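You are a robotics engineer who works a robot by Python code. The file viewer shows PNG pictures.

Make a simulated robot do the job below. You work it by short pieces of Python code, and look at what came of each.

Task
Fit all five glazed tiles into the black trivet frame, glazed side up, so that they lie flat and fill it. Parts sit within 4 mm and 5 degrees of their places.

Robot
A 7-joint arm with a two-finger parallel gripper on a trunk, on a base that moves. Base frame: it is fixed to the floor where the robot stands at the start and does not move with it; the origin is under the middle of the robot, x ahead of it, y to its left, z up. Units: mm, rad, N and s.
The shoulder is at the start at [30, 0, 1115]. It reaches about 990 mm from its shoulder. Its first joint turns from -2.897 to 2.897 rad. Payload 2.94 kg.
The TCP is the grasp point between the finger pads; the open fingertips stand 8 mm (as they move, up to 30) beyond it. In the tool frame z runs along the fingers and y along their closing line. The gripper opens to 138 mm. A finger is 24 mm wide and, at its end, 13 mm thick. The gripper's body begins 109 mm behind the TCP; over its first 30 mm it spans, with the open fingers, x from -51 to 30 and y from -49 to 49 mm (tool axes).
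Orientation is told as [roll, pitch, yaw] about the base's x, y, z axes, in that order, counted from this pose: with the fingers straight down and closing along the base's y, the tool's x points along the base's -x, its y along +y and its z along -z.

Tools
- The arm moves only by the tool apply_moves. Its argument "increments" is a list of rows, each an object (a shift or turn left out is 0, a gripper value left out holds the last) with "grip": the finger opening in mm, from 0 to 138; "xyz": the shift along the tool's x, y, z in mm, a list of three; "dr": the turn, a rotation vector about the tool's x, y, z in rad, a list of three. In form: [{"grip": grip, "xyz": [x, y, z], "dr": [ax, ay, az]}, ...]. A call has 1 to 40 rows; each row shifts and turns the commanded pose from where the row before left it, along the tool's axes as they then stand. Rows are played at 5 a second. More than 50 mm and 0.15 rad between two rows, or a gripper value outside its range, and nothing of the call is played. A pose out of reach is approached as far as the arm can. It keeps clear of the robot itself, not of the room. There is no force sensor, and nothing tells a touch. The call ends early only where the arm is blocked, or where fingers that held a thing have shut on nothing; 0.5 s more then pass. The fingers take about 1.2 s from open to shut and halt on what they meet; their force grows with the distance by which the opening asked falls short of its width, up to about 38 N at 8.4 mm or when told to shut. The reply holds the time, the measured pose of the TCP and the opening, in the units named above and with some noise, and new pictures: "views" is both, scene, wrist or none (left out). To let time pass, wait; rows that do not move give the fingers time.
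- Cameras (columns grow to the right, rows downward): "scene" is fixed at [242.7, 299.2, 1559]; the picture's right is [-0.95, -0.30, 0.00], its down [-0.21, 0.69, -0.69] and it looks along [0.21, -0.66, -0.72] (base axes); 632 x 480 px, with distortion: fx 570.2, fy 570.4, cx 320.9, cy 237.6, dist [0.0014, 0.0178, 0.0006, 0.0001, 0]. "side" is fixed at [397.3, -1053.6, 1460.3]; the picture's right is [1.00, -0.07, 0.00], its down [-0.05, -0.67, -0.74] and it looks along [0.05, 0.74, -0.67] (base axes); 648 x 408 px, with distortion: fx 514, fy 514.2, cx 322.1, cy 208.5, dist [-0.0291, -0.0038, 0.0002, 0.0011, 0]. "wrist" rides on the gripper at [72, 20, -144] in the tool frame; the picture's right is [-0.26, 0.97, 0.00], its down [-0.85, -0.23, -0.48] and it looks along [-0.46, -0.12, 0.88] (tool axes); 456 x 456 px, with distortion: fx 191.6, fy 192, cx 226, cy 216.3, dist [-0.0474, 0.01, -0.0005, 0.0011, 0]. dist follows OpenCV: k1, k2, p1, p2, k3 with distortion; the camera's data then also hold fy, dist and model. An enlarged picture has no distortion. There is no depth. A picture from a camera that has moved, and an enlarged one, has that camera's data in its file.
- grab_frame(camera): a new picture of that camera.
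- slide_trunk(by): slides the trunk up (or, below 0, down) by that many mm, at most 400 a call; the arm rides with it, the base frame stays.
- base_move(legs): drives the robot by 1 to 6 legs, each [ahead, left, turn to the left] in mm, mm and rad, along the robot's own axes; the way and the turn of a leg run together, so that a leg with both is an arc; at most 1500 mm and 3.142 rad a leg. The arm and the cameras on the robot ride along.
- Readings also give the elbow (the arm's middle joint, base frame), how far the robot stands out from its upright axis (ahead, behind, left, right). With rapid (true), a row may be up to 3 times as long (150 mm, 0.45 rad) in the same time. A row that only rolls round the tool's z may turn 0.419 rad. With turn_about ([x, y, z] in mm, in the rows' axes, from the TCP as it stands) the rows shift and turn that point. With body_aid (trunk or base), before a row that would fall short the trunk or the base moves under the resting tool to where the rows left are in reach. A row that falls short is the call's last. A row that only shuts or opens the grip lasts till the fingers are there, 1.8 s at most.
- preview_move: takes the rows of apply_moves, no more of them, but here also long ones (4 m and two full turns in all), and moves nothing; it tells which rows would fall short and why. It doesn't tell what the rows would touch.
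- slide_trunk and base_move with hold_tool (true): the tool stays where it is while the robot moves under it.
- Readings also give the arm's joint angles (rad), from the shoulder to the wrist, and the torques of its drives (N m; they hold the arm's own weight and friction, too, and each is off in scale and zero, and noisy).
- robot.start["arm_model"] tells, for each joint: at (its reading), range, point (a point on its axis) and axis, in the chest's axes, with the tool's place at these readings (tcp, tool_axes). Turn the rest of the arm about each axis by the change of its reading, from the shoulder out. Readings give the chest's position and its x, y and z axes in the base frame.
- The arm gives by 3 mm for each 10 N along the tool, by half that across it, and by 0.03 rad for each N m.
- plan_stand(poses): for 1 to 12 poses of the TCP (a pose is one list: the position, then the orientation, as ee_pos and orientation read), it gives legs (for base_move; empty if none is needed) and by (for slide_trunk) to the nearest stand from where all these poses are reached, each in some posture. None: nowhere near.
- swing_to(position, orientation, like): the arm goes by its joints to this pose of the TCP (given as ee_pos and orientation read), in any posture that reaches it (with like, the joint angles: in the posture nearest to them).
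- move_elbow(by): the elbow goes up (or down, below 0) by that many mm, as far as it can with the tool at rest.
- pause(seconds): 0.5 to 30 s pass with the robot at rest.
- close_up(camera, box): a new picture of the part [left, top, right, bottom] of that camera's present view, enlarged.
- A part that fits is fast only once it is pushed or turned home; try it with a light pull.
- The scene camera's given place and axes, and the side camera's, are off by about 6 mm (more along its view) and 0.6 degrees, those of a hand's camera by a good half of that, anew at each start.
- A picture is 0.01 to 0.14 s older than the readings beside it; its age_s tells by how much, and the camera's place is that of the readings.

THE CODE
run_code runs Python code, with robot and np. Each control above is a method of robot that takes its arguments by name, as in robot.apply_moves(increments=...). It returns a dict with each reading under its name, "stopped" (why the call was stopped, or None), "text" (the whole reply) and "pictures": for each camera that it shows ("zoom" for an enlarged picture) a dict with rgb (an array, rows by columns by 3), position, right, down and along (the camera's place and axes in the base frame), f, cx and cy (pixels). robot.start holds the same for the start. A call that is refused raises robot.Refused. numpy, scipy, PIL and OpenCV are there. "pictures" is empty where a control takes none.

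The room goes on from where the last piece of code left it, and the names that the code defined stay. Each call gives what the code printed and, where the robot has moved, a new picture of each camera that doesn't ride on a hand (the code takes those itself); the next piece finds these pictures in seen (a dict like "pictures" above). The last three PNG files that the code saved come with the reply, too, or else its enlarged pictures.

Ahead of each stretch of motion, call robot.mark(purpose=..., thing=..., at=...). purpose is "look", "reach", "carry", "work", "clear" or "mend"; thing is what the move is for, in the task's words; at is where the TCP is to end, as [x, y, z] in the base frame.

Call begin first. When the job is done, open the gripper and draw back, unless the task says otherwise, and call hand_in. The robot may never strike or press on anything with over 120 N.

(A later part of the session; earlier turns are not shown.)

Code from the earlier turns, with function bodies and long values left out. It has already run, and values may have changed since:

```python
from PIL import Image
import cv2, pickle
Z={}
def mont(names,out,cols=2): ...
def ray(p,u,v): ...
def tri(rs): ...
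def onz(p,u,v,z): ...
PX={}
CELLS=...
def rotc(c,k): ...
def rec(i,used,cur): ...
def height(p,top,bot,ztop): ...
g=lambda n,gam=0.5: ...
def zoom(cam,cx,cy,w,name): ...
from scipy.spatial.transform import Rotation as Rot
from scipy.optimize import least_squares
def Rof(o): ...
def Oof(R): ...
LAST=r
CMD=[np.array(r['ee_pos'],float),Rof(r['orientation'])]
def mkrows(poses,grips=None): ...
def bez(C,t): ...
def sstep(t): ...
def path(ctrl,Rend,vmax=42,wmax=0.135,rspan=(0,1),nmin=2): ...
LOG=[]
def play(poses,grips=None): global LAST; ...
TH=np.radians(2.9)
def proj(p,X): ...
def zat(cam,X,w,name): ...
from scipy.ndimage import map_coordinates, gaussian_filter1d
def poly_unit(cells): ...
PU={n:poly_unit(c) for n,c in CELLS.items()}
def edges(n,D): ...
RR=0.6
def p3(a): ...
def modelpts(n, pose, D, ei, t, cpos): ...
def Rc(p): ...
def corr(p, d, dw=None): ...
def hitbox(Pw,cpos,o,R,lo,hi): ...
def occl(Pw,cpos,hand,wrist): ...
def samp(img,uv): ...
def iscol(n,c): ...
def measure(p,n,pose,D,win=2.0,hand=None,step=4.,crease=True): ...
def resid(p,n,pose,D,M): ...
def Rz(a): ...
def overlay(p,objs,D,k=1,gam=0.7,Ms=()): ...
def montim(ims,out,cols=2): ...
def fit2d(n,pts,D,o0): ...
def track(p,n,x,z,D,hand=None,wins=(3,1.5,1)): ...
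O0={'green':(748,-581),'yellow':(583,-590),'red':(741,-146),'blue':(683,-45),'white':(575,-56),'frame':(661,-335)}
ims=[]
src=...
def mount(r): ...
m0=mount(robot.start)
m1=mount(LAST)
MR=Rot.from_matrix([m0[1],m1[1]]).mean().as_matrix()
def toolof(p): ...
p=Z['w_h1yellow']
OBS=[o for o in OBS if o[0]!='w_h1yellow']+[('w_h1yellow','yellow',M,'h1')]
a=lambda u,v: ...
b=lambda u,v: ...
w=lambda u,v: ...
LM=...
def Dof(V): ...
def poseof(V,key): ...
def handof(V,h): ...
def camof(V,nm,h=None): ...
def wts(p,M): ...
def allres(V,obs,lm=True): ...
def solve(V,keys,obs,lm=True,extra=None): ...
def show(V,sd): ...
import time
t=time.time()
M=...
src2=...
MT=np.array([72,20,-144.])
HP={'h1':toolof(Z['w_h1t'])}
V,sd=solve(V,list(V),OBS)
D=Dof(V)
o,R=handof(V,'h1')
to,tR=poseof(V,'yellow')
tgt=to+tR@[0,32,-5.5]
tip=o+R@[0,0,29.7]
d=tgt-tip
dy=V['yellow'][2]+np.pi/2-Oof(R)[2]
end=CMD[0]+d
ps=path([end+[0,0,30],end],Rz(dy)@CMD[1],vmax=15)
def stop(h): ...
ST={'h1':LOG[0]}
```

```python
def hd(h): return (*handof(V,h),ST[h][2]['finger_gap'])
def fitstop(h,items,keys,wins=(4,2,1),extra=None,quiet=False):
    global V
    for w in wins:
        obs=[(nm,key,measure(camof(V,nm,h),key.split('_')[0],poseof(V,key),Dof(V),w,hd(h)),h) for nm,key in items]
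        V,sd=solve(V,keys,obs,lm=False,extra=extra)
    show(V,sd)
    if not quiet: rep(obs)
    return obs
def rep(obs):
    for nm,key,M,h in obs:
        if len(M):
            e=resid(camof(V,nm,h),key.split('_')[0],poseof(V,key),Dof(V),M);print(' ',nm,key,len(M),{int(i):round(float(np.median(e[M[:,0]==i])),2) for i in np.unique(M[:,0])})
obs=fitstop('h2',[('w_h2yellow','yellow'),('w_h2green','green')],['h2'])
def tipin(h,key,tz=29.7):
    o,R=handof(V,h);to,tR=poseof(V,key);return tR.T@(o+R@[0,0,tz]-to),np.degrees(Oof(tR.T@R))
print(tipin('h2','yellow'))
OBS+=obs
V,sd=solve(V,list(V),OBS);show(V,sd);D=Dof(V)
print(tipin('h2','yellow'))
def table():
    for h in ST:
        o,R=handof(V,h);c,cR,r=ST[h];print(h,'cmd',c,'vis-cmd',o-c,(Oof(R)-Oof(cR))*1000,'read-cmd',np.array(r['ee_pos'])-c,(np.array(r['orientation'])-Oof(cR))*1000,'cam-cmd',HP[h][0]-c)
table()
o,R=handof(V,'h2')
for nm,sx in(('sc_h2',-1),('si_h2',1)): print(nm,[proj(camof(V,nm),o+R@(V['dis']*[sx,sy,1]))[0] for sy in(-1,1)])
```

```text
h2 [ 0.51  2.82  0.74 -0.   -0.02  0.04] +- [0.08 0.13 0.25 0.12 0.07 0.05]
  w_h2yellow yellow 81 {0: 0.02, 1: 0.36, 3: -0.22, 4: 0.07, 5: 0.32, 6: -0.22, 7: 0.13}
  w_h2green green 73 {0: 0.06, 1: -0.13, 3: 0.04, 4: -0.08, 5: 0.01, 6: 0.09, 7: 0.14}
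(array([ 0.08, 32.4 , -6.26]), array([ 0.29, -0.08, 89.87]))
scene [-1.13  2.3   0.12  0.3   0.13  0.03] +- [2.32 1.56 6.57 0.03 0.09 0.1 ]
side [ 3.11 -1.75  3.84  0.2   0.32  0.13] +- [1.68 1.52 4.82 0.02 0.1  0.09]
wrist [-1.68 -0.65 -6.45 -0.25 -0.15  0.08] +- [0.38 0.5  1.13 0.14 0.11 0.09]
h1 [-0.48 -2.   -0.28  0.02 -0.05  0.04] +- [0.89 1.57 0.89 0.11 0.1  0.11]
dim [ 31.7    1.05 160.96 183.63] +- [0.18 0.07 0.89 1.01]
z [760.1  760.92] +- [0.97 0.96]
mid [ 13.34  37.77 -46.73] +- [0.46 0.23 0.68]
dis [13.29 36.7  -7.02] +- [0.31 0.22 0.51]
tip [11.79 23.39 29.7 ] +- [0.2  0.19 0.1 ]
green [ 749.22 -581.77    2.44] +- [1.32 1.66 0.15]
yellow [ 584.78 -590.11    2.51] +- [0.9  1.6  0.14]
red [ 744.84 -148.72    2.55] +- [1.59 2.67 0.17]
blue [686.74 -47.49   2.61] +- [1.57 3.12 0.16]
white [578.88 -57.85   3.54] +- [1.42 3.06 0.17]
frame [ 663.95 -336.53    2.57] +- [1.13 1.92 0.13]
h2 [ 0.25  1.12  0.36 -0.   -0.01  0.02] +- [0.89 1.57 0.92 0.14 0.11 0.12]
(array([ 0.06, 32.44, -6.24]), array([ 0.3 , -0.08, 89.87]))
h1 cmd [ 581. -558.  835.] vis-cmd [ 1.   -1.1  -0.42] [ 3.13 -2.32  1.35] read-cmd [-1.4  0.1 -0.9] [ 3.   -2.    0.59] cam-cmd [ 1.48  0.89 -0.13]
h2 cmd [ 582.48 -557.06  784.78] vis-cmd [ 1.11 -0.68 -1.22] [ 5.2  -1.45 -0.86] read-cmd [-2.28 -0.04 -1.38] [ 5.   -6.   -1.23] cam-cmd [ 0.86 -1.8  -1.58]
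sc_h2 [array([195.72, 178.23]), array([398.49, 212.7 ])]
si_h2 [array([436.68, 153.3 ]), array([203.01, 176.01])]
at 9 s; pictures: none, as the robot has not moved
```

```python
SOL={'yellow':(-1,-1,2),'blue':(-1,-2,-1),'white':(0,2,-1),'red':(0,0,-1),'green':(0,1,1)}
BIAS={'yellow':(-.25,.7),'blue':(-.7,-.7),'white':(.7,-.3),'red':(-.2,-.3),'green':(.25,.25)}
def goal(n,dz):
    fo,fR=poseof(V,'frame');k,x,y=SOL[n];c=V['dim'][0]
    return fo+fR@[x*c+BIAS[n][0],y*c+BIAS[n][1],dz],fR@Rz(k*np.pi/2)
def arc(end,Rend,up=45,down=40,vmax=36,rspan=(.15,.85),tail=(4,0),wmax=.14):
    a=CMD[0];top=max(a[2]+up,end[2]+down)
    e=end+[0,0,tail[0]]
    ps=path([[a[0],a[1],top],[a[0],a[1],top+10],[e[0],e[1],top+10],[e[0],e[1],top],e],Rend,vmax=vmax,rspan=rspan,wmax=wmax)
    n=len(ps)
    # blend the last few mm into a steady straight descent
    ps=[(p-[0,0,tail[0]*max(0,(i-(n-5))/5)],R) for i,(p,R) in enumerate(ps)]+[(np.array(end,float),Rend)]
    return ps
r=play([(CMD[0],CMD[1])],[24])
if 25<r['finger_gap']<33:
    stop('h3');zat('wrist',to+[5,5,0],175,'w_h3yellow');zat('scene',tgt,105,'sc_h3');zat('side',tgt+[0,-25,0],135,'si_h3')
    go,gR=goal('yellow',19)
    end=go+gR@[0,32.4,29.7-6.2]-[1,-.8,-1]
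    robot.mark(purpose='carry',thing='yellow tile',at=[float(v) for v in end-[0,0,12]])
    ps=arc(end,Rof([0,0,V['frame'][2]]),rspan=(.07,.97))
    print(len(ps));print(np.array([np.r_[p,Oof(R)[2]] for p,R in ps]))
    print(robot.preview_move(increments=mkrows(ps))['text'])
    mont(['sc_h3','si_h3','w_h3yellow'],'m1.png')
```

```text
cmd [ 582.48 -557.06  784.78] [   0.     0.  1613.2] stopped None
time: 9.9
ee_pos: [580.1, -557.0, 783.7]
orientation: [0.001, -0.003, 1.61]
finger_gap: 30.9
joint angles: [0.539, 0.782, -0.054, 1.855, 0.08, 0.508, -2.253]
joint torques: [0.38, -17.32, -1.66, -4.39, -0.14, 0.22, 0.28]
elbow: [420.6, -439.4, 1346.3]
joints allow a turn about the tool's z of: [6.109, -1.745]
trunk travel left (down, up): [-335.0, 119.0]
robot x, y, heading: [152.5, -302.6, 0.002]
stands out: [482.0, 283.0, 283.0, 360.0]
chest position: [151.8, -298.6, 1114.7]
chest axes: [[1.0, 0.0066, 0.0], [-0.0066, 1.0, 0.0], [0.0, 0.0, 1.0]]
20
[[ 582.48 -557.06  787.58    1.61]
 [ 582.52 -556.91  795.56    1.61]
 [ 582.98 -555.22  807.97    1.61]
 [ 585.16 -547.25  822.06    1.54]
 [ 589.61 -530.99  832.37    1.44]
 [ 595.32 -510.09  838.82    1.32]
 [ 601.76 -486.54  842.96    1.2 ]
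 [ 608.66 -461.31  845.61    1.07]
 [ 615.83 -435.1   847.14    0.93]
 [ 623.08 -408.57  847.74    0.8 ]
 [ 630.26 -382.32  847.52    0.66]
 [ 637.19 -356.98  846.48    0.53]
 [ 643.7  -333.16  844.55    0.4 ]
 [ 649.62 -311.53  841.52    0.29]
 [ 654.72 -292.88  836.93    0.19]
 [ 658.6  -278.69  828.8     0.11]
 [ 660.32 -272.39  817.56    0.05]
 [ 660.51 -271.67  808.82    0.04]
 [ 660.52 -271.66  805.22    0.04]
 [ 660.52 -271.66  804.42    0.04]]
every row is in reach
at 10 s; pictures: scene, side, m1.png
```

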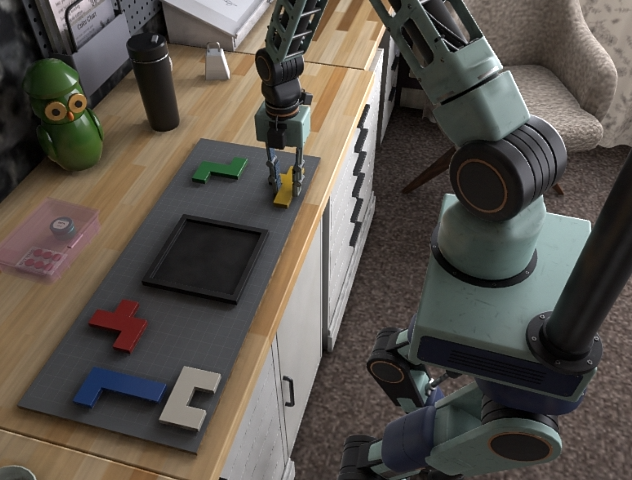

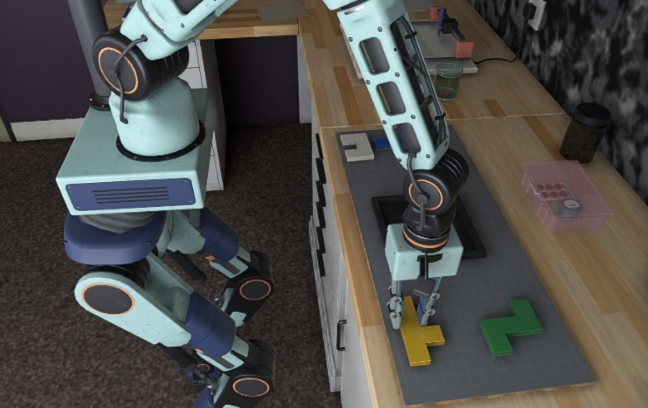

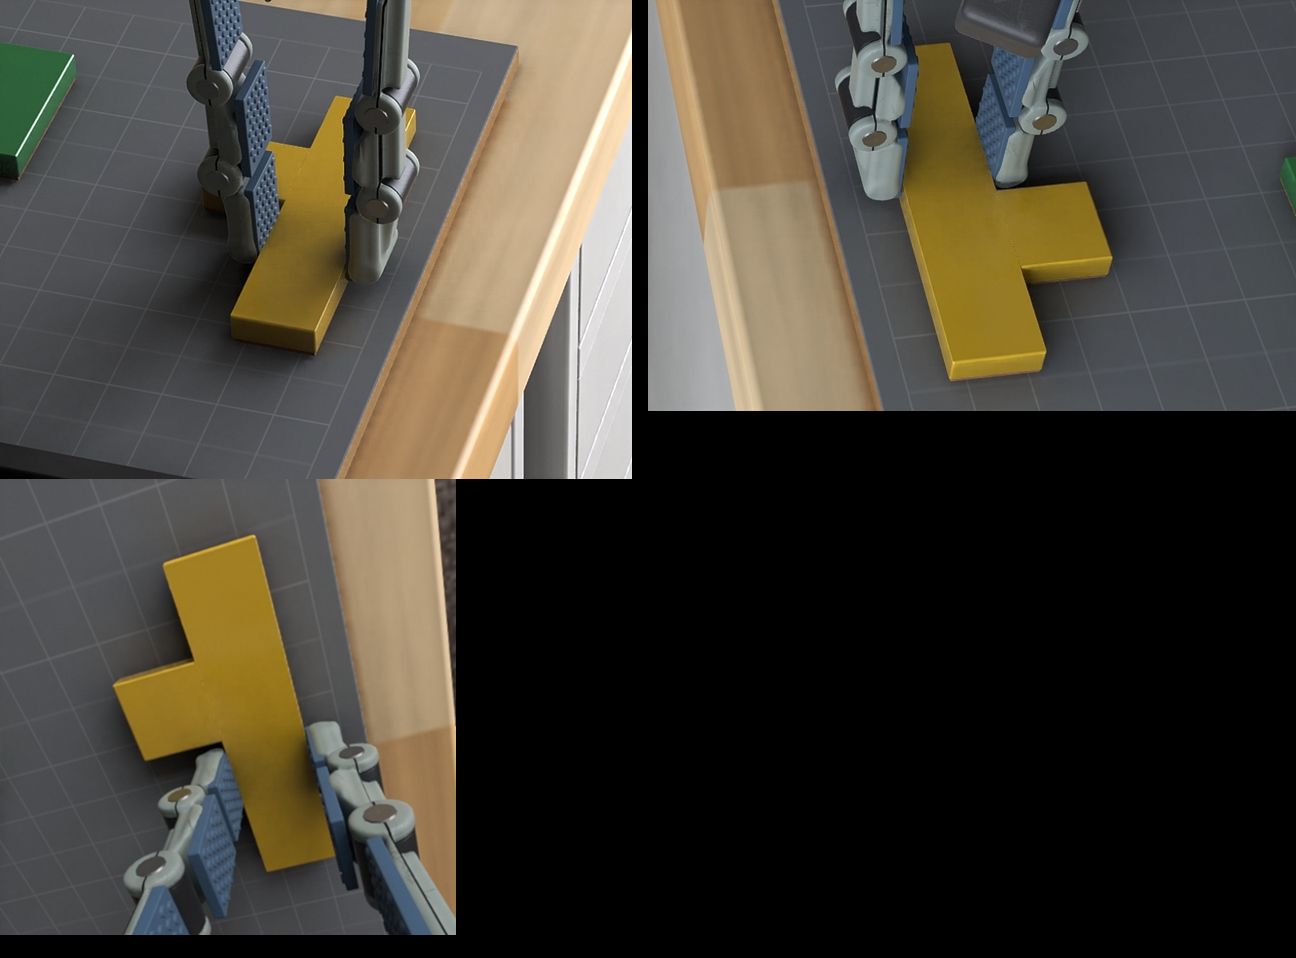

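```python
r=play(ps);stop('h4')
def shots(h,X,wX=None,ww=200):
    zat('scene',X,106,'sc_'+h);zat('side',X,110,'si_'+h);zat('wrist',X if wX is None else wX,ww,'w_'+h+'a');zoom('wrist',228,175,330,'w_'+h+'b')
    montim([overlay(Z[k],{},D) for k in('sc_'+h,'si_'+h,'w_'+h+'a','w_'+h+'b')],'m1.png')
shots('h4',go+[12,-8,0],go+[0,-5,0])
```

```text
cmd [ 660.52 -271.66  804.42] [ 0.   0.  44.8] stopped None
time: 14.4
ee_pos: [661.1, -270.7, 803.9]
orientation: [0.005, 0.002, 0.043]
finger_gap: 30.9
joint angles: [-0.372, 0.791, -0.415, 1.854, 0.531, 0.614, -0.415]
joint torques: [1.16, -16.6, -3.32, -5.1, 0.09, 0.2, 0.19]
elbow: [447.0, -208.4, 1346.2]
joints allow a turn about the tool's z of: [3.84, -3.84]
trunk travel left (down, up): [-335.0, 119.0]
robot x, y, heading: [152.5, -302.6, 0.002]
stands out: [561.0, 283.0, 283.0, 283.0]
chest position: [151.9, -298.7, 1115.4]
chest axes: [[1.0, 0.0066, -0.0001], [-0.0066, 1.0, 0.0], [0.0001, 0.0, 1.0]]
at 14 s; pictures: scene, side, m1.png
```

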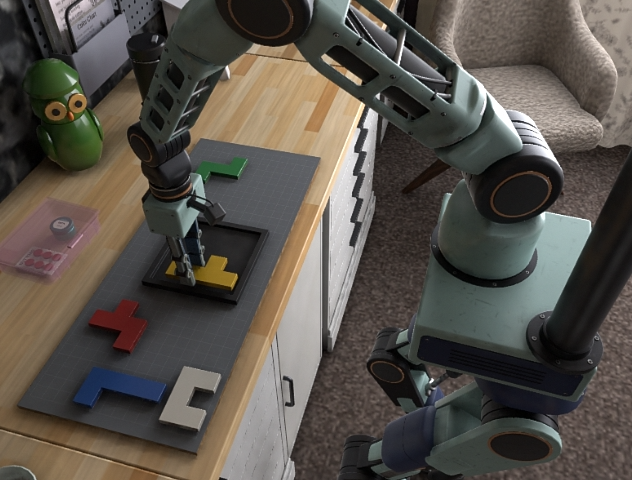

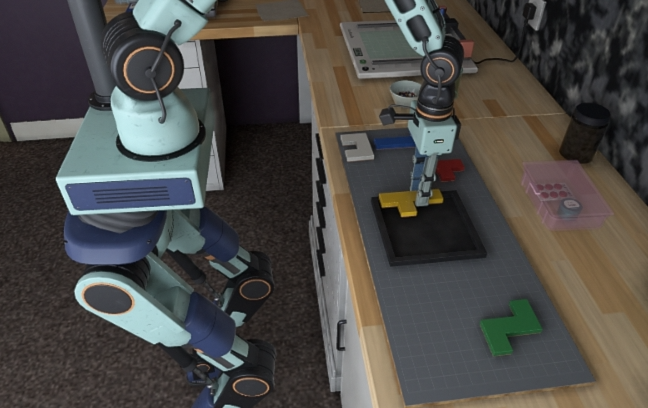

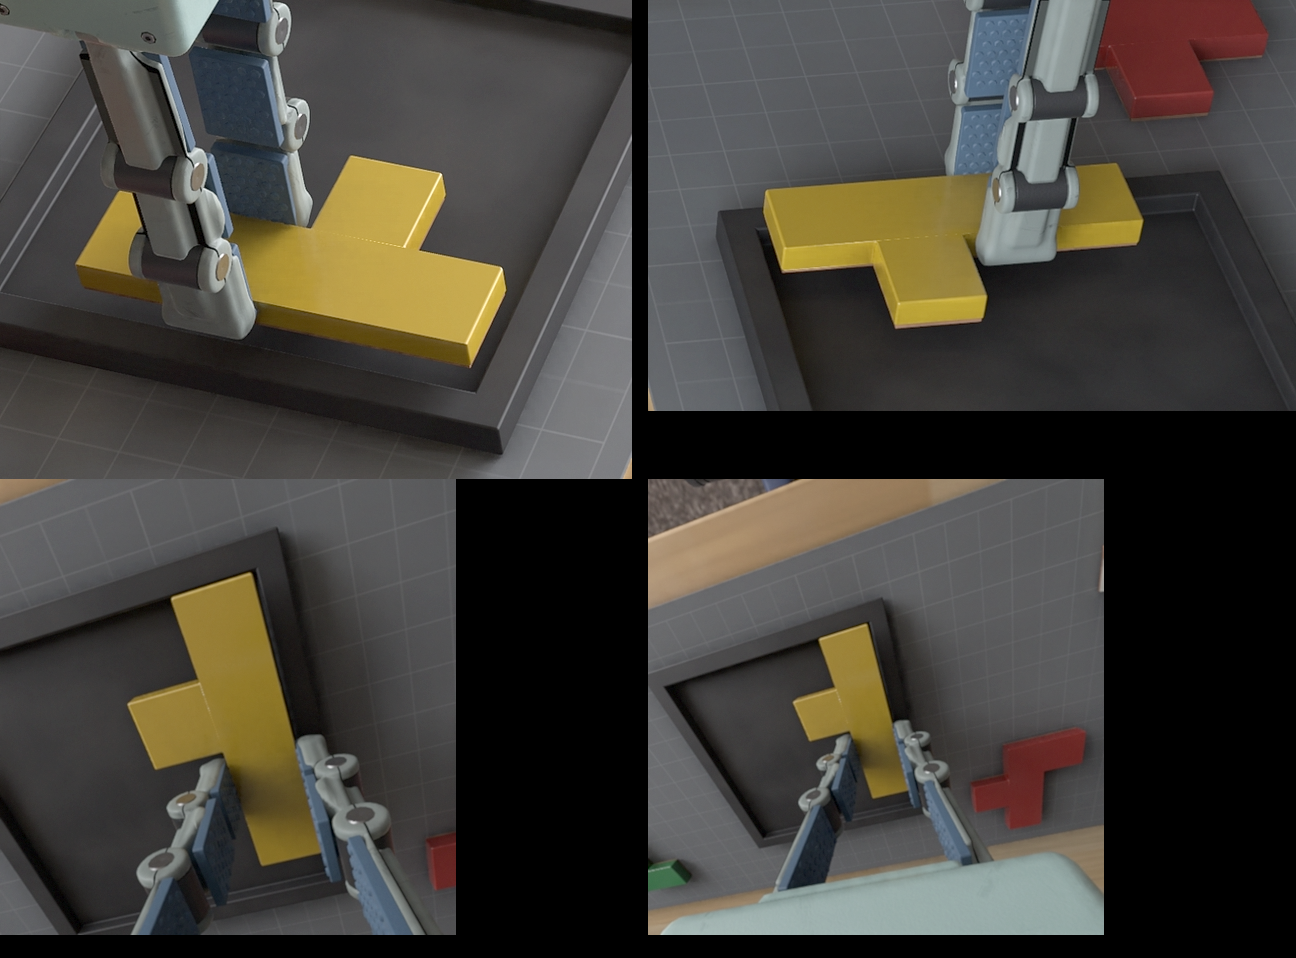

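```python
src=src.replace("    ok&=(a<(0","    for m_,(o_,R_) in OCC.items():\n        if m_!=n:\n            for cx_,cy_ in CELLS[m_]: ok&=~hitbox(X+[0,0,.8],p['position'],o_,R_,[(cx_-.5)*D['c']-.3,(cy_-.5)*D['c']-.3,-13],[(cx_+.5)*D['c']+.3,(cy_+.5)*D['c']+.3,0 if o_[2]-pose[0][2]<1 else 2])\n    ok&=(a<(0")
exec(src);OCC={}
def fitstop(h,items,keys,wins=(4,2,1),extra=None,quiet=False,occ=()):
    global V,OCC
    for w in wins:
        OCC={k.split('_')[0]:poseof(V,k) for k in occ}
        obs=[(nm,key,measure(camof(V,nm,h),key.split('_')[0],poseof(V,key),Dof(V),w,hd(h)),h) for nm,key in items]
        V,sd=solve(V,keys,obs,lm=False,extra=extra)
    if not quiet: show(V,sd);rep(obs)
    return obs
def viz(obs,out='m2.png'):
    nms=list(dict.fromkeys(o[0] for o in obs));montim([overlay(Z[k],{},D,Ms=[o[2] for o in obs if o[0]==k]) for k in nms],out)
def err(key):
    n=key.split('_')[0];go,gR=goal(n,0);o,R=poseof(V,key);fR=poseof(V,'frame')[1]
    e=fR.T@(o-go);rv=fR.T@Rot.from_matrix(R@gR.T).as_rotvec()
    print(key,'offset (frame axes; z = top over rim)',e,'turn deg',np.degrees(rv));return e,rv
zat('wrist',poseof(V,'red')[0],110,'w_h4red');zat('wrist',[660,-385,761],190,'w_h4f')
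V['yellow_h4']=np.r_[go,0,0,V['frame'][2]-np.pi/2]
fitstop('h4',[('sc_h4','yellow_h4'),('si_h4','yellow_h4')],['yellow_h4'],wins=(3,1.5,1));err('yellow_h4')
fitstop('h4',[('w_h4red','red'),('w_h4f','frame'),('w_h4a','frame')],['h4'],occ=['yellow_h4'])
obs=fitstop('h4',[('w_h4red','red'),('w_h4f','frame'),('w_h4a','frame'),('sc_h4','yellow_h4'),('si_h4','yellow_h4'),('w_h4a','yellow_h4')],['h4','yellow_h4'],occ=['yellow_h4'],wins=(1.5,1));err('yellow_h4')
viz(obs)
V2,sd=solve(V,list(V),OBS+obs);show(V2,sd)
```

```text
yellow_h4 [ 629.2  -274.94  780.44   -0.39   -0.03  -87.35] +- [0.13 0.11 0.1  0.17 0.24 0.18]
  sc_h4 yellow_h4 49 {0: 0.04, 1: 0.21, 2: -0.03, 3: -0.01, 4: -0.13, 6: 0.04, 7: 0.34}
  si_h4 yellow_h4 57 {0: 0.08, 1: 0.38, 2: -0.06, 3: 0.03, 4: -0.04, 5: 0.3, 6: 0.07, 7: 0.06}
yellow_h4 offset (frame axes; z = top over rim) [ 0.01 -1.02 19.52] turn deg [-0.03  0.39  0.08]
h4 [ 0.97  0.37  1.81 -0.29  0.15 -0.11] +- [0.13 0.24 0.1  0.08 0.1  0.04]
  w_h4red red 55 {0: -0.18, 1: 0.55, 3: -0.28, 4: 0.09, 6: 0.11, 7: -0.29, 8: 0.15, 9: -0.3}
  w_h4f frame 106 {0: -0.02, 3: 0.1, 4: -0.11}
  w_h4a frame 102 {0: 0.1, 1: -0.04, 2: 0.66, 3: -0.15, 4: -0.2, 5: 0.67, 6: 1.39}
h4 [ 0.88 -0.39  1.76 -0.07  0.12 -0.02] +- [0.1  0.11 0.09 0.04 0.09 0.03]
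yellow_h4 [ 628.99 -274.95  780.56   -0.25   -0.03  -87.41] +- [0.12 0.1  0.1  0.16 0.23 0.14]
  w_h4red red 54 {0: 0.08, 1: 0.48, 3: -0.17, 4: 0.31, 6: -0.01, 7: -0.15, 8: 0.13, 9: -0.32}
  w_h4f frame 106 {0: -0.01, 3: -0.02, 4: -0.18}
  w_h4a frame 85 {0: 0.07, 1: -0.16, 2: -0.03, 3: -0.12, 4: -0.26, 5: 0.77}
  sc_h4 yellow_h4 49 {0: -0.17, 1: 0.2, 2: -0.23, 3: -0.13, 4: 0.04, 6: 0.07, 7: 0.39}
  si_h4 yellow_h4 57 {0: -0.14, 1: 0.43, 2: -0.31, 3: 0.14, 4: 0.14, 5: 0.54, 6: 0.13, 7: -0.02}
  w_h4a yellow_h4 49 {0: 0.49, 1: 0.16, 3: 0.23, 4: -0.24, 5: 0.37, 6: -0.01, 7: 0.22}
yellow_h4 offset (frame axes; z = top over rim) [-0.21 -1.03 19.64] turn deg [-0.03  0.25  0.02]
scene [-0.45  2.8   0.31  0.3   0.11  0.01] +- [1.98 1.14 4.83 0.03 0.08 0.08]
side [ 3.08 -1.6   4.23  0.19  0.3   0.12] +- [1.58 1.08 4.42 0.02 0.09 0.08]
wrist [-1.63 -0.52 -6.51 -0.22 -0.16  0.06] +- [0.34 0.43 0.94 0.12 0.1  0.08]
h1 [-0.73 -1.73 -0.77  0.04 -0.04  0.06] +- [0.8  1.31 0.88 0.1  0.09 0.1 ]
dim [ 31.71   1.02 160.97 183.59] +- [0.14 0.06 0.72 0.81]
z [759.6  760.44] +- [0.93 0.93]
mid [ 13.28  37.78 -46.68] +- [0.44 0.2  0.63]
dis [13.25 36.72 -7.  ] +- [0.3  0.19 0.49]
tip [11.79 23.39 29.7 ] +- [0.2  0.18 0.1 ]
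green [ 748.99 -581.45    2.47] +- [1.04 1.4  0.14]
yellow [ 584.54 -589.86    2.54] +- [0.81 1.41 0.13]
red [ 744.38 -148.4     2.53] +- [1.17 1.4  0.15]
blue [686.23 -47.21   2.64] +- [1.18 1.72 0.15]
white [578.38 -57.61   3.57] +- [1.1  1.68 0.16]
frame [ 663.6  -336.25    2.59] +- [0.85 0.99 0.11]
h2 [-0.01  1.36 -0.12  0.03  0.01  0.04] +- [0.79 1.31 0.87 0.14 0.1  0.1 ]
h3 [0. 0. 0. 0. 0. 0.] +- [1.2  1.2  1.2  0.17 0.17 0.17]
h4 [ 0.51 -0.12  1.22 -0.06  0.08 -0.  ] +- [0.9  1.06 0.87 0.1  0.13 0.1 ]
yellow_h4 [ 628.61 -274.69  780.06   -0.28   -0.03  -87.38] +- [0.86 1.06 0.93 0.16 0.23 0.18]
at 14 s; pictures: m2.png
```

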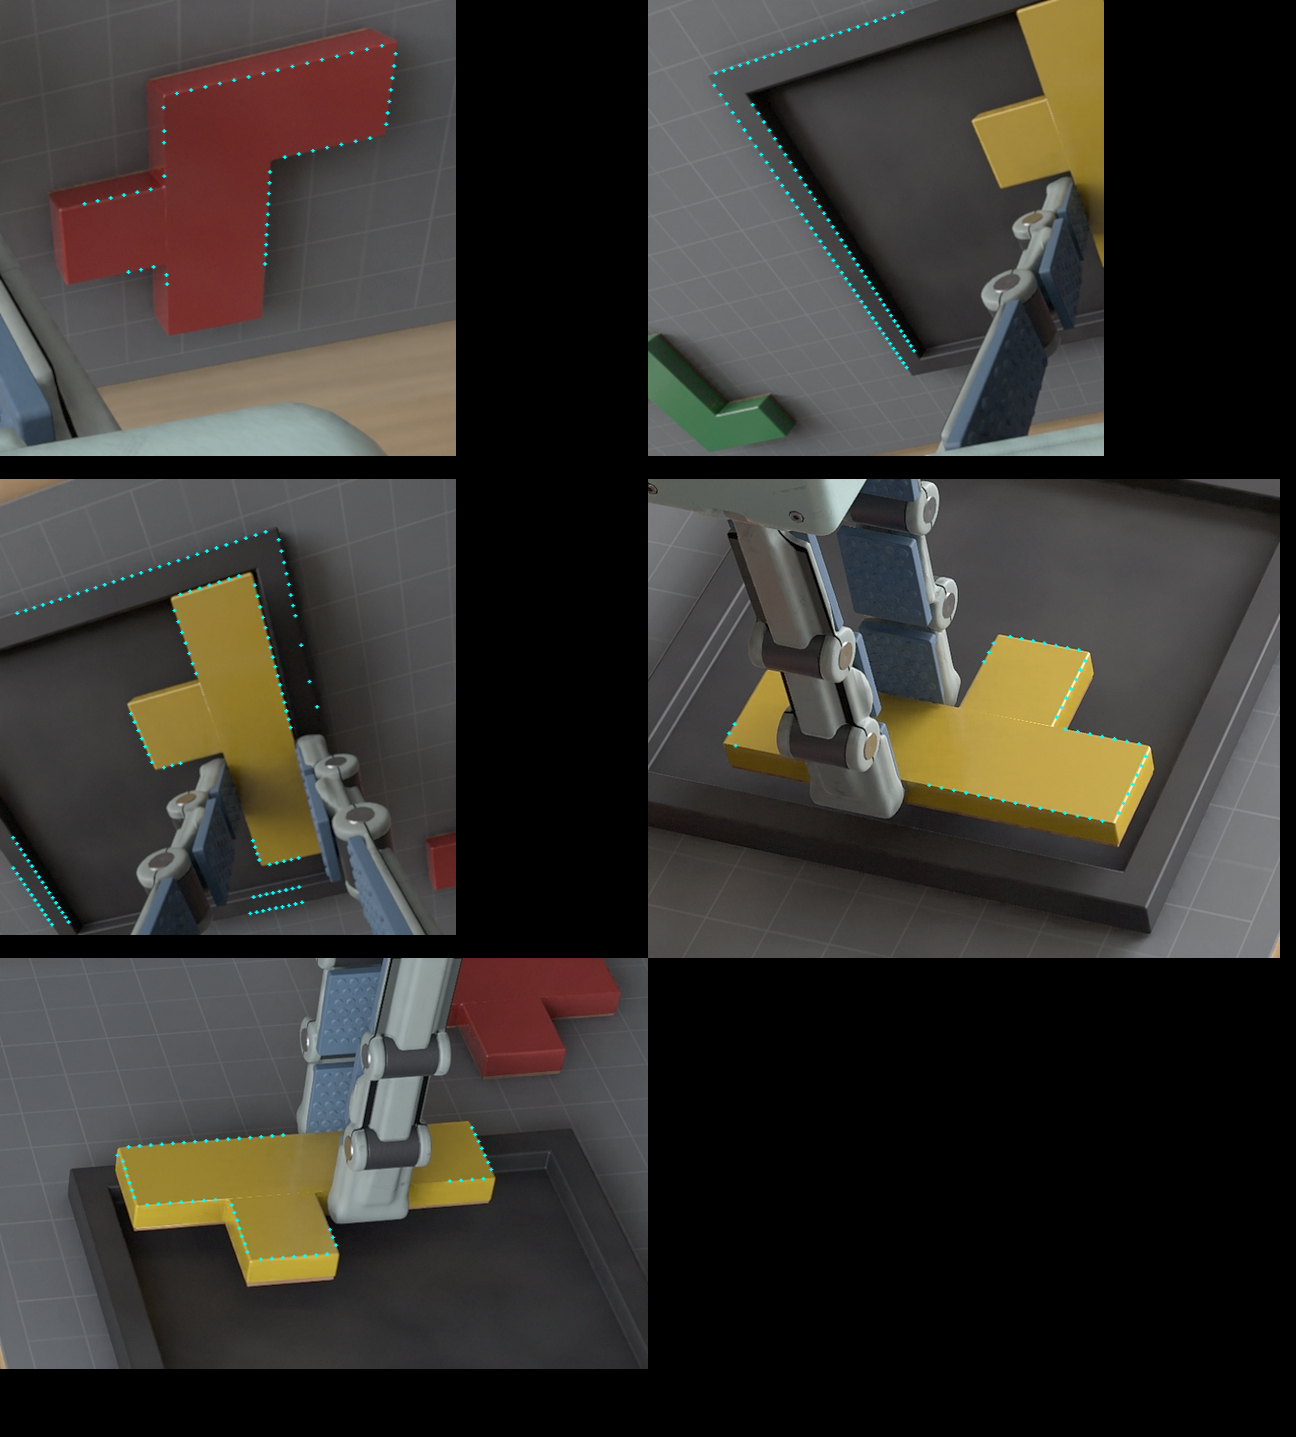

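```python
V=V2;OBS+=obs;D=Dof(V)
print(tipin('h4','yellow_h4'))
def lower(key,ztop,gain=1.):
    e,rv=err(key);fR=poseof(V,'frame')[1];h=key.split('_')[1]
    o,R=handof(V,h);to,tR=poseof(V,key);Q=Rz(-rv[2])
    d=fR@[-e[0]*gain,-e[1]*gain,ztop-e[2]]+(Q@(o-to)-(o-to))
    a,Ra=CMD[0].copy(),CMD[1].copy()
    return [(a+d*[l,l,z],Rz(-rv[2]*l)@Ra) for l,z in((.6,.12),(1,.35),(1,.62),(1,.86),(1,1))]
r=play(lower('yellow_h4',7.2));stop('h5')
go,gR=goal('yellow',7)
shots('h5',go+[12,-8,0],go+[0,-5,0])
V['yellow_h5']=np.r_[go,0,0,V['frame'][2]-np.pi/2]
fitstop('h5',[('sc_h5','yellow_h5'),('si_h5','yellow_h5')],['yellow_h5'],wins=(3,1.5,1));err('yellow_h5')
```

```text
(array([-0.45, 32.1 , -5.33]), array([ 0.23,  0.01, 89.86]))
yellow_h4 offset (frame axes; z = top over rim) [-0.21 -1.05 19.62] turn deg [-0.03  0.28  0.03]
cmd [ 660.68 -270.63  792.  ] [ 0.   0.  44.2] stopped None
time: 15.8
ee_pos: [661.0, -270.9, 791.4]
orientation: [0.004, 0.002, 0.043]
finger_gap: 30.9
joint angles: [-0.361, 0.813, -0.4, 1.854, 0.543, 0.588, -0.424]
joint torques: [0.84, -17.82, -3.15, -4.44, 0.1, 0.31, 0.15]
elbow: [452.6, -210.6, 1342.8]
joints allow a turn about the tool's z of: [3.84, -3.84]
trunk travel left (down, up): [-335.0, 119.0]
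robot x, y, heading: [152.5, -302.6, 0.002]
stands out: [560.0, 283.0, 283.0, 283.0]
chest position: [151.9, -298.7, 1115.4]
chest axes: [[1.0, 0.0066, -0.0001], [-0.0066, 1.0, 0.0], [0.0001, 0.0, 1.0]]
yellow_h5 [ 628.1  -273.83  767.79   -0.37   -0.05  -87.32] +- [0.13 0.11 0.11 0.17 0.24 0.18]
  sc_h5 yellow_h5 49 {0: -0.13, 1: 0.18, 2: -0.21, 3: -0.02, 4: 0.04, 6: 0.2, 7: 0.31}
  si_h5 yellow_h5 57 {0: 0.44, 1: 0.38, 2: 0.29, 3: 0.02, 4: -0.15, 5: 0.33, 6: 0.02, 7: 0.06}
yellow_h5 offset (frame axes; z = top over rim) [-0.68 -0.17  7.35] turn deg [-0.05  0.37  0.09]
at 16 s; pictures: scene, side, m1.png
```

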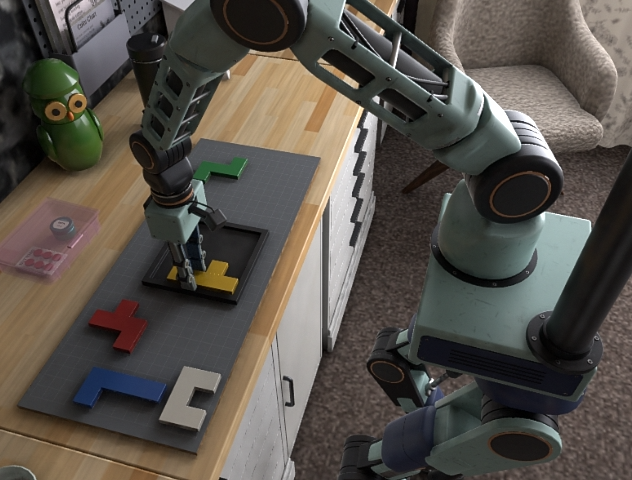

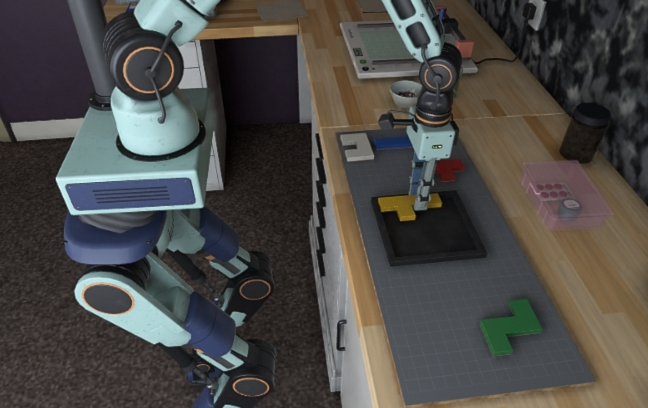

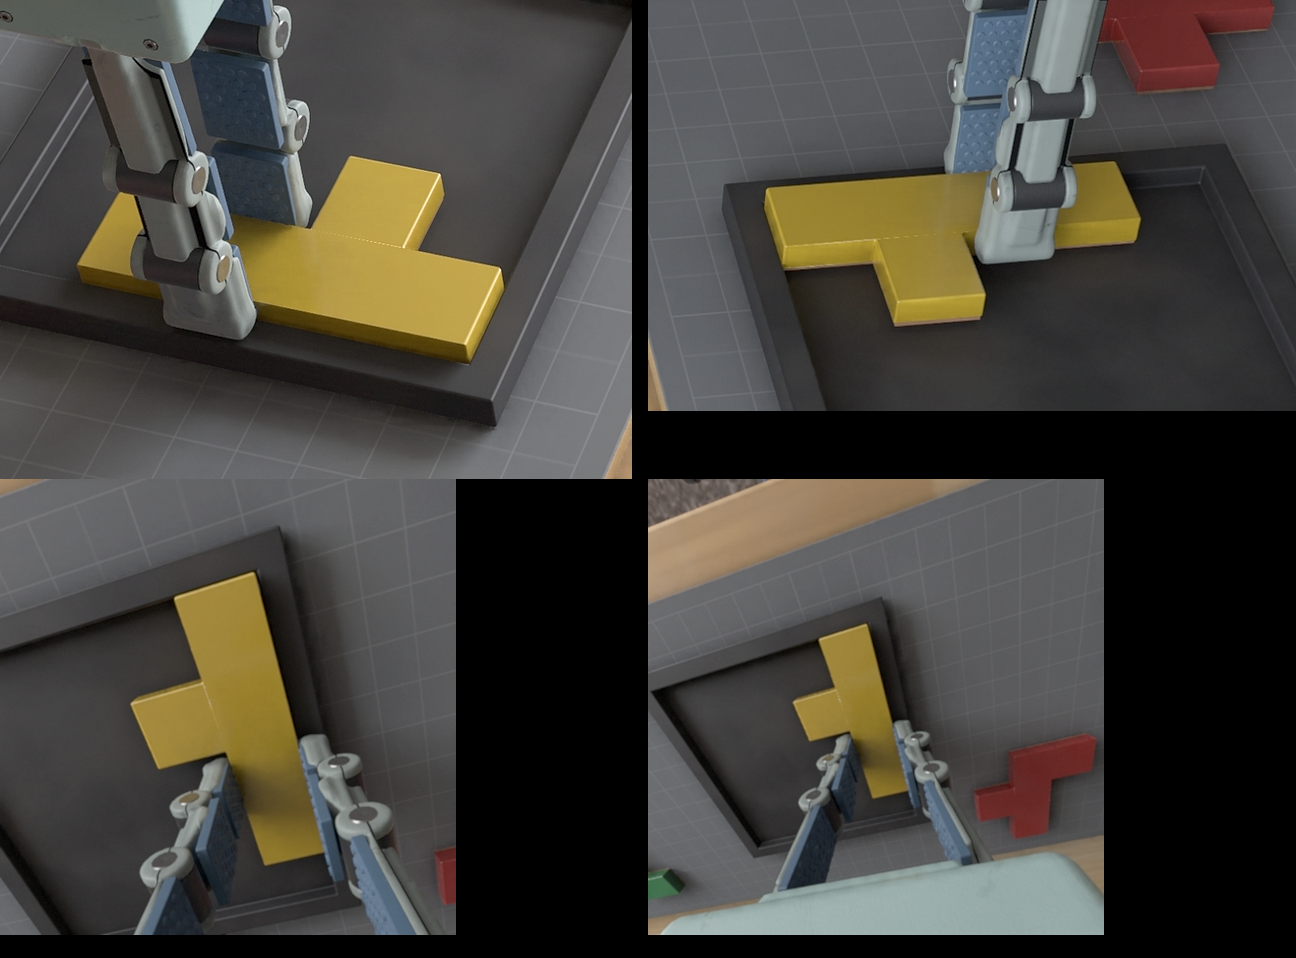

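```python
table()
fR=poseof(V,'frame')[1]
p1=CMD[0]+fR@[.7,.1,-1.3]
r=play([(p1,CMD[1])])
OFF=np.array([.7,-.3,-.8])
def graspcmd(n,loc,dyaw=0,depth=5.8,tz=29.7):
    to,tR=poseof(V,n);return to+tR@[loc[0],loc[1],tz-depth]-OFF,Rof([0,0,V[n][2]+dyaw])
robot.mark(purpose='clear',thing='yellow tile',at=[float(v) for v in p1+[0,0,40]])
r=play([(p1,CMD[1])],[46]);stop('h6')
go,gR=goal('yellow',3)
shots('h6',go+[12,-8,0],go+[0,-5,0])
V['yellow_h6']=np.r_[go,0,0,V['frame'][2]-np.pi/2]
fitstop('h6',[('sc_h6','yellow_h6'),('si_h6','yellow_h6')],['yellow_h6'],wins=(3,1.5,1));e,rv=err('yellow_h6')
if e[2]<4 and np.abs(rv).max()<.015:
    end,Re=graspcmd('blue',(-7,0))
    robot.mark(purpose='reach',thing='blue tile',at=[float(v) for v in end])
    r=play(arc(end,Re,up=45,down=55));stop('h7')
    to,tR=poseof(V,'blue');shots('h7',to+[-14,8,0],ww=200)
    zat('wrist',poseof(V,'red')[0],150,'w_h7red');zat('wrist',poseof(V,'white')[0]+[-15,0,0],160,'w_h7white')
    obs=fitstop('h7',[('w_h7a','blue'),('w_h7red','red'),('w_h7white','white')],['h7']);print(tipin('h7','blue'))
```

```text
h1 cmd [ 581. -558.  835.] vis-cmd [ 0.75 -0.84 -0.9 ] [ 3.41 -2.66  1.67] read-cmd [-1.4  0.1 -0.9] [ 3.   -2.    0.59] cam-cmd [ 1.48  0.89 -0.13]
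h2 cmd [ 582.48 -557.06  784.78] vis-cmd [ 0.85 -0.44 -1.69] [ 5.53 -1.96 -0.55] read-cmd [-2.28 -0.04 -1.38] [ 5.   -6.   -1.23] cam-cmd [ 0.86 -1.8  -1.58]
h3 cmd [ 582.48 -557.06  784.78] vis-cmd [-0.1  -0.81 -1.39] [ 3.45 -3.51 -2.22] read-cmd [-2.38  0.06 -1.08] [ 1.   -3.   -3.23] cam-cmd [-0.1  -0.81 -1.39]
h4 cmd [ 660.52 -271.66  804.42] vis-cmd [ 0.26 -1.21 -0.14] [ 3.45  4.98 -1.42] read-cmd [ 0.58  0.96 -0.52] [ 5.    2.   -1.84] cam-cmd [-0.25 -1.09 -1.36]
h5 cmd [ 660.68 -270.63  792.  ] vis-cmd [-0.9  -0.55 -0.7 ] [ 2.84  2.06 -1.02] read-cmd [ 0.32 -0.27 -0.6 ] [ 4.    2.   -1.24] cam-cmd [-0.9  -0.55 -0.7 ]
cmd [ 661.37 -270.49  790.7 ] [ 0.   0.  44.2] stopped None
time: 16.2
ee_pos: [661.5, -270.8, 791.2]
orientation: [0.005, 0.003, 0.045]
finger_gap: 30.9
joint angles: [-0.36, 0.817, -0.398, 1.848, 0.543, 0.592, -0.424]
joint torques: [0.42, -15.18, -2.4, -5.33, 0.2, -0.14, 0.21]
elbow: [451.2, -208.8, 1338.3]
joints allow a turn about the tool's z of: [3.84, -3.84]
trunk travel left (down, up): [-335.0, 119.0]
robot x, y, heading: [152.5, -302.6, 0.002]
stands out: [560.0, 283.0, 283.0, 283.0]
chest position: [151.5, -298.7, 1115.5]
chest axes: [[1.0, 0.0066, 0.0004], [-0.0066, 1.0, 0.0], [-0.0004, 0.0, 1.0]]
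cmd [ 661.37 -270.49  790.7 ] [ 0.   0.  44.2] stopped None
time: 17.0
ee_pos: [661.3, -270.0, 790.4]
orientation: [0.0, 0.001, 0.046]
finger_gap: 46.4
joint angles: [-0.367, 0.817, -0.403, 1.848, 0.539, 0.588, -0.417]
joint torques: [0.06, -15.54, -2.85, -4.12, 0.06, 0.32, 0.25]
elbow: [453.2, -205.4, 1337.1]
joints allow a turn about the tool's z of: [3.84, -3.84]
trunk travel left (down, up): [-335.0, 119.0]
robot x, y, heading: [152.5, -302.6, 0.002]
stands out: [561.0, 283.0, 283.0, 283.0]
chest position: [151.7, -298.7, 1115.4]
chest axes: [[1.0, 0.0066, 0.0002], [-0.0066, 1.0, 0.0001], [-0.0002, -0.0001, 1.0]]
yellow_h6 [ 629.04 -274.19  764.69    0.11    0.01  -87.69] +- [0.12 0.1  0.09 0.17 0.24 0.17]
  sc_h6 yellow_h6 58 {0: -0.08, 1: 0.21, 2: -0.2, 3: -0.11, 4: 0.02, 5: 0.14, 7: 0.35}
  si_h6 yellow_h6 63 {0: 0.62, 1: 0.4, 2: 0.2, 3: 0.06, 4: -0.02, 5: 0.46, 6: 0.05, 7: 0.06}
yellow_h6 offset (frame axes; z = top over rim) [ 0.25 -0.57  4.25] turn deg [ 0.01 -0.11 -0.28]
at 17 s; pictures: scene, side, m1.png
```

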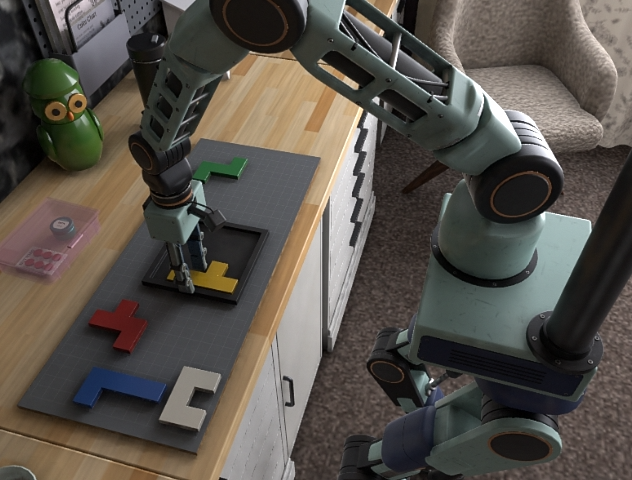

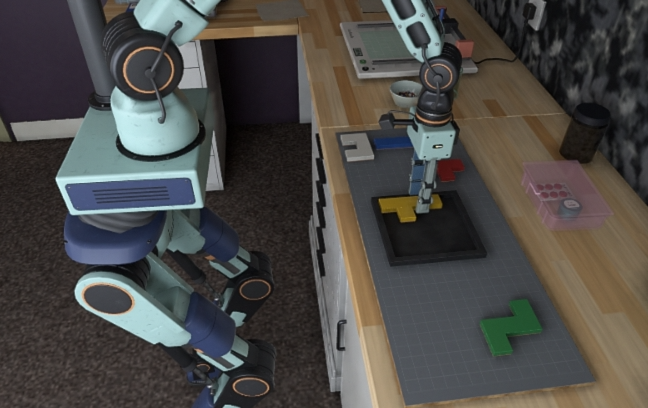

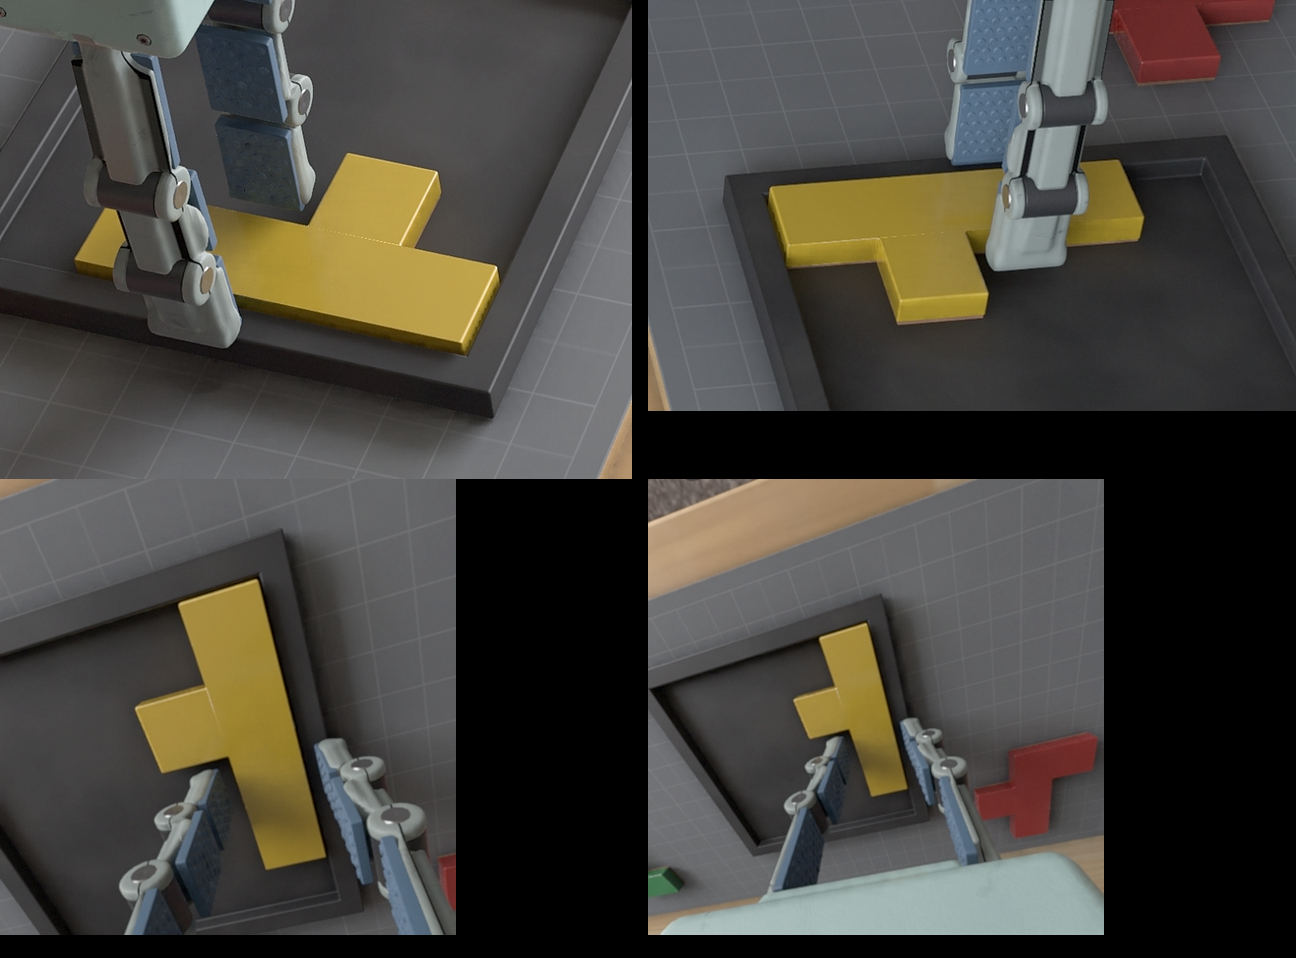

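```python
V['z']=np.r_[V['z'],764.7];V['yellow_in']=V['yellow_h6'][[0,1,5]]
OFF=np.array([.3,-.6,-.5])
end,Re=graspcmd('blue',(-7,0),depth=6)
robot.mark(purpose='reach',thing='blue tile',at=[float(v) for v in end])
r=play(arc(end,Re,up=45,down=55));stop('h7')
to,tR=poseof(V,'blue');shots('h7',to+[-14,8,0],ww=200)
zat('wrist',poseof(V,'red')[0],150,'w_h7red');zat('wrist',poseof(V,'white')[0]+[-15,0,0],160,'w_h7white')
obs=fitstop('h7',[('w_h7a','blue'),('w_h7red','red'),('w_h7white','white')],['h7']);print(tipin('h7','blue'));OBS+=obs
def recheck(h,n):
    key=n+'_in';o,R=poseof(V,key);X=o+R@np.r_[(np.max(CELLS[n],0)+np.min(CELLS[n],0))/2*32,0]
    zat('scene',X,106,f'sc_{h}{n}');zat('side',X,110,f'si_{h}{n}')
    ob=fitstop(h,[(f'sc_{h}{n}',key),(f'si_{h}{n}',key)],[key],wins=(1.2,.7));err(key);return ob
ob=recheck('h7','yellow')
```

```text
cmd [678.94 -46.93 783.8 ] [ 0.  0. 46.] stopped None
time: 20.0
ee_pos: [679.4, -47.8, 782.2]
orientation: [0.0, 0.001, 0.046]
finger_gap: 46.4
joint angles: [-0.749, 0.977, -0.426, 1.529, 0.524, 0.752, 0.063]
joint torques: [0.49, -19.31, -3.96, -4.98, 0.07, 0.29, 0.18]
elbow: [422.2, -93.6, 1287.5]
joints allow a turn about the tool's z of: [3.316, -4.014]
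trunk travel left (down, up): [-335.0, 119.0]
robot x, y, heading: [152.5, -302.6, 0.002]
stands out: [580.0, 283.0, 296.0, 283.0]
chest position: [151.8, -298.7, 1115.1]
chest axes: [[1.0, 0.0066, 0.0], [-0.0066, 1.0, 0.0], [0.0, 0.0, 1.0]]
h7 [-0.14 -1.61 -0.85 -0.04 -0.05 -0.02] +- [0.13 0.1  0.21 0.12 0.11 0.05]
  w_h7a blue 68 {0: 0.11, 1: -0.16, 4: 0.17, 5: 0.17}
  w_h7red red 19 {0: 0.1, 1: -0.22, 2: -0.18, 9: -0.07}
  w_h7white white 49 {0: 0.06, 2: 0.05, 4: -0.05, 5: -0.03, 7: -0.15}
(array([-7.32, -3.01, -6.81]), array([-0.23,  0.05, -0.01]))
yellow_in [ 629.08 -274.18  -87.74] +- [0.08 0.07 0.1 ]
  sc_h7yellow yellow_in 88 {0: 0.0, 1: 0.18, 2: -0.16, 3: -0.16, 4: -0.01, 5: 0.16, 6: 0.06, 7: 0.38}
  si_h7yellow yellow_in 88 {0: 0.64, 1: 0.5, 2: 0.11, 3: 0.07, 4: -0.05, 5: 0.27, 6: 0.09, 7: 0.05}
yellow_in offset (frame axes; z = top over rim) [ 0.29 -0.55  4.26] turn deg [ 0.    0.   -0.33]
at 20 s; pictures: scene, side, m1.png
```

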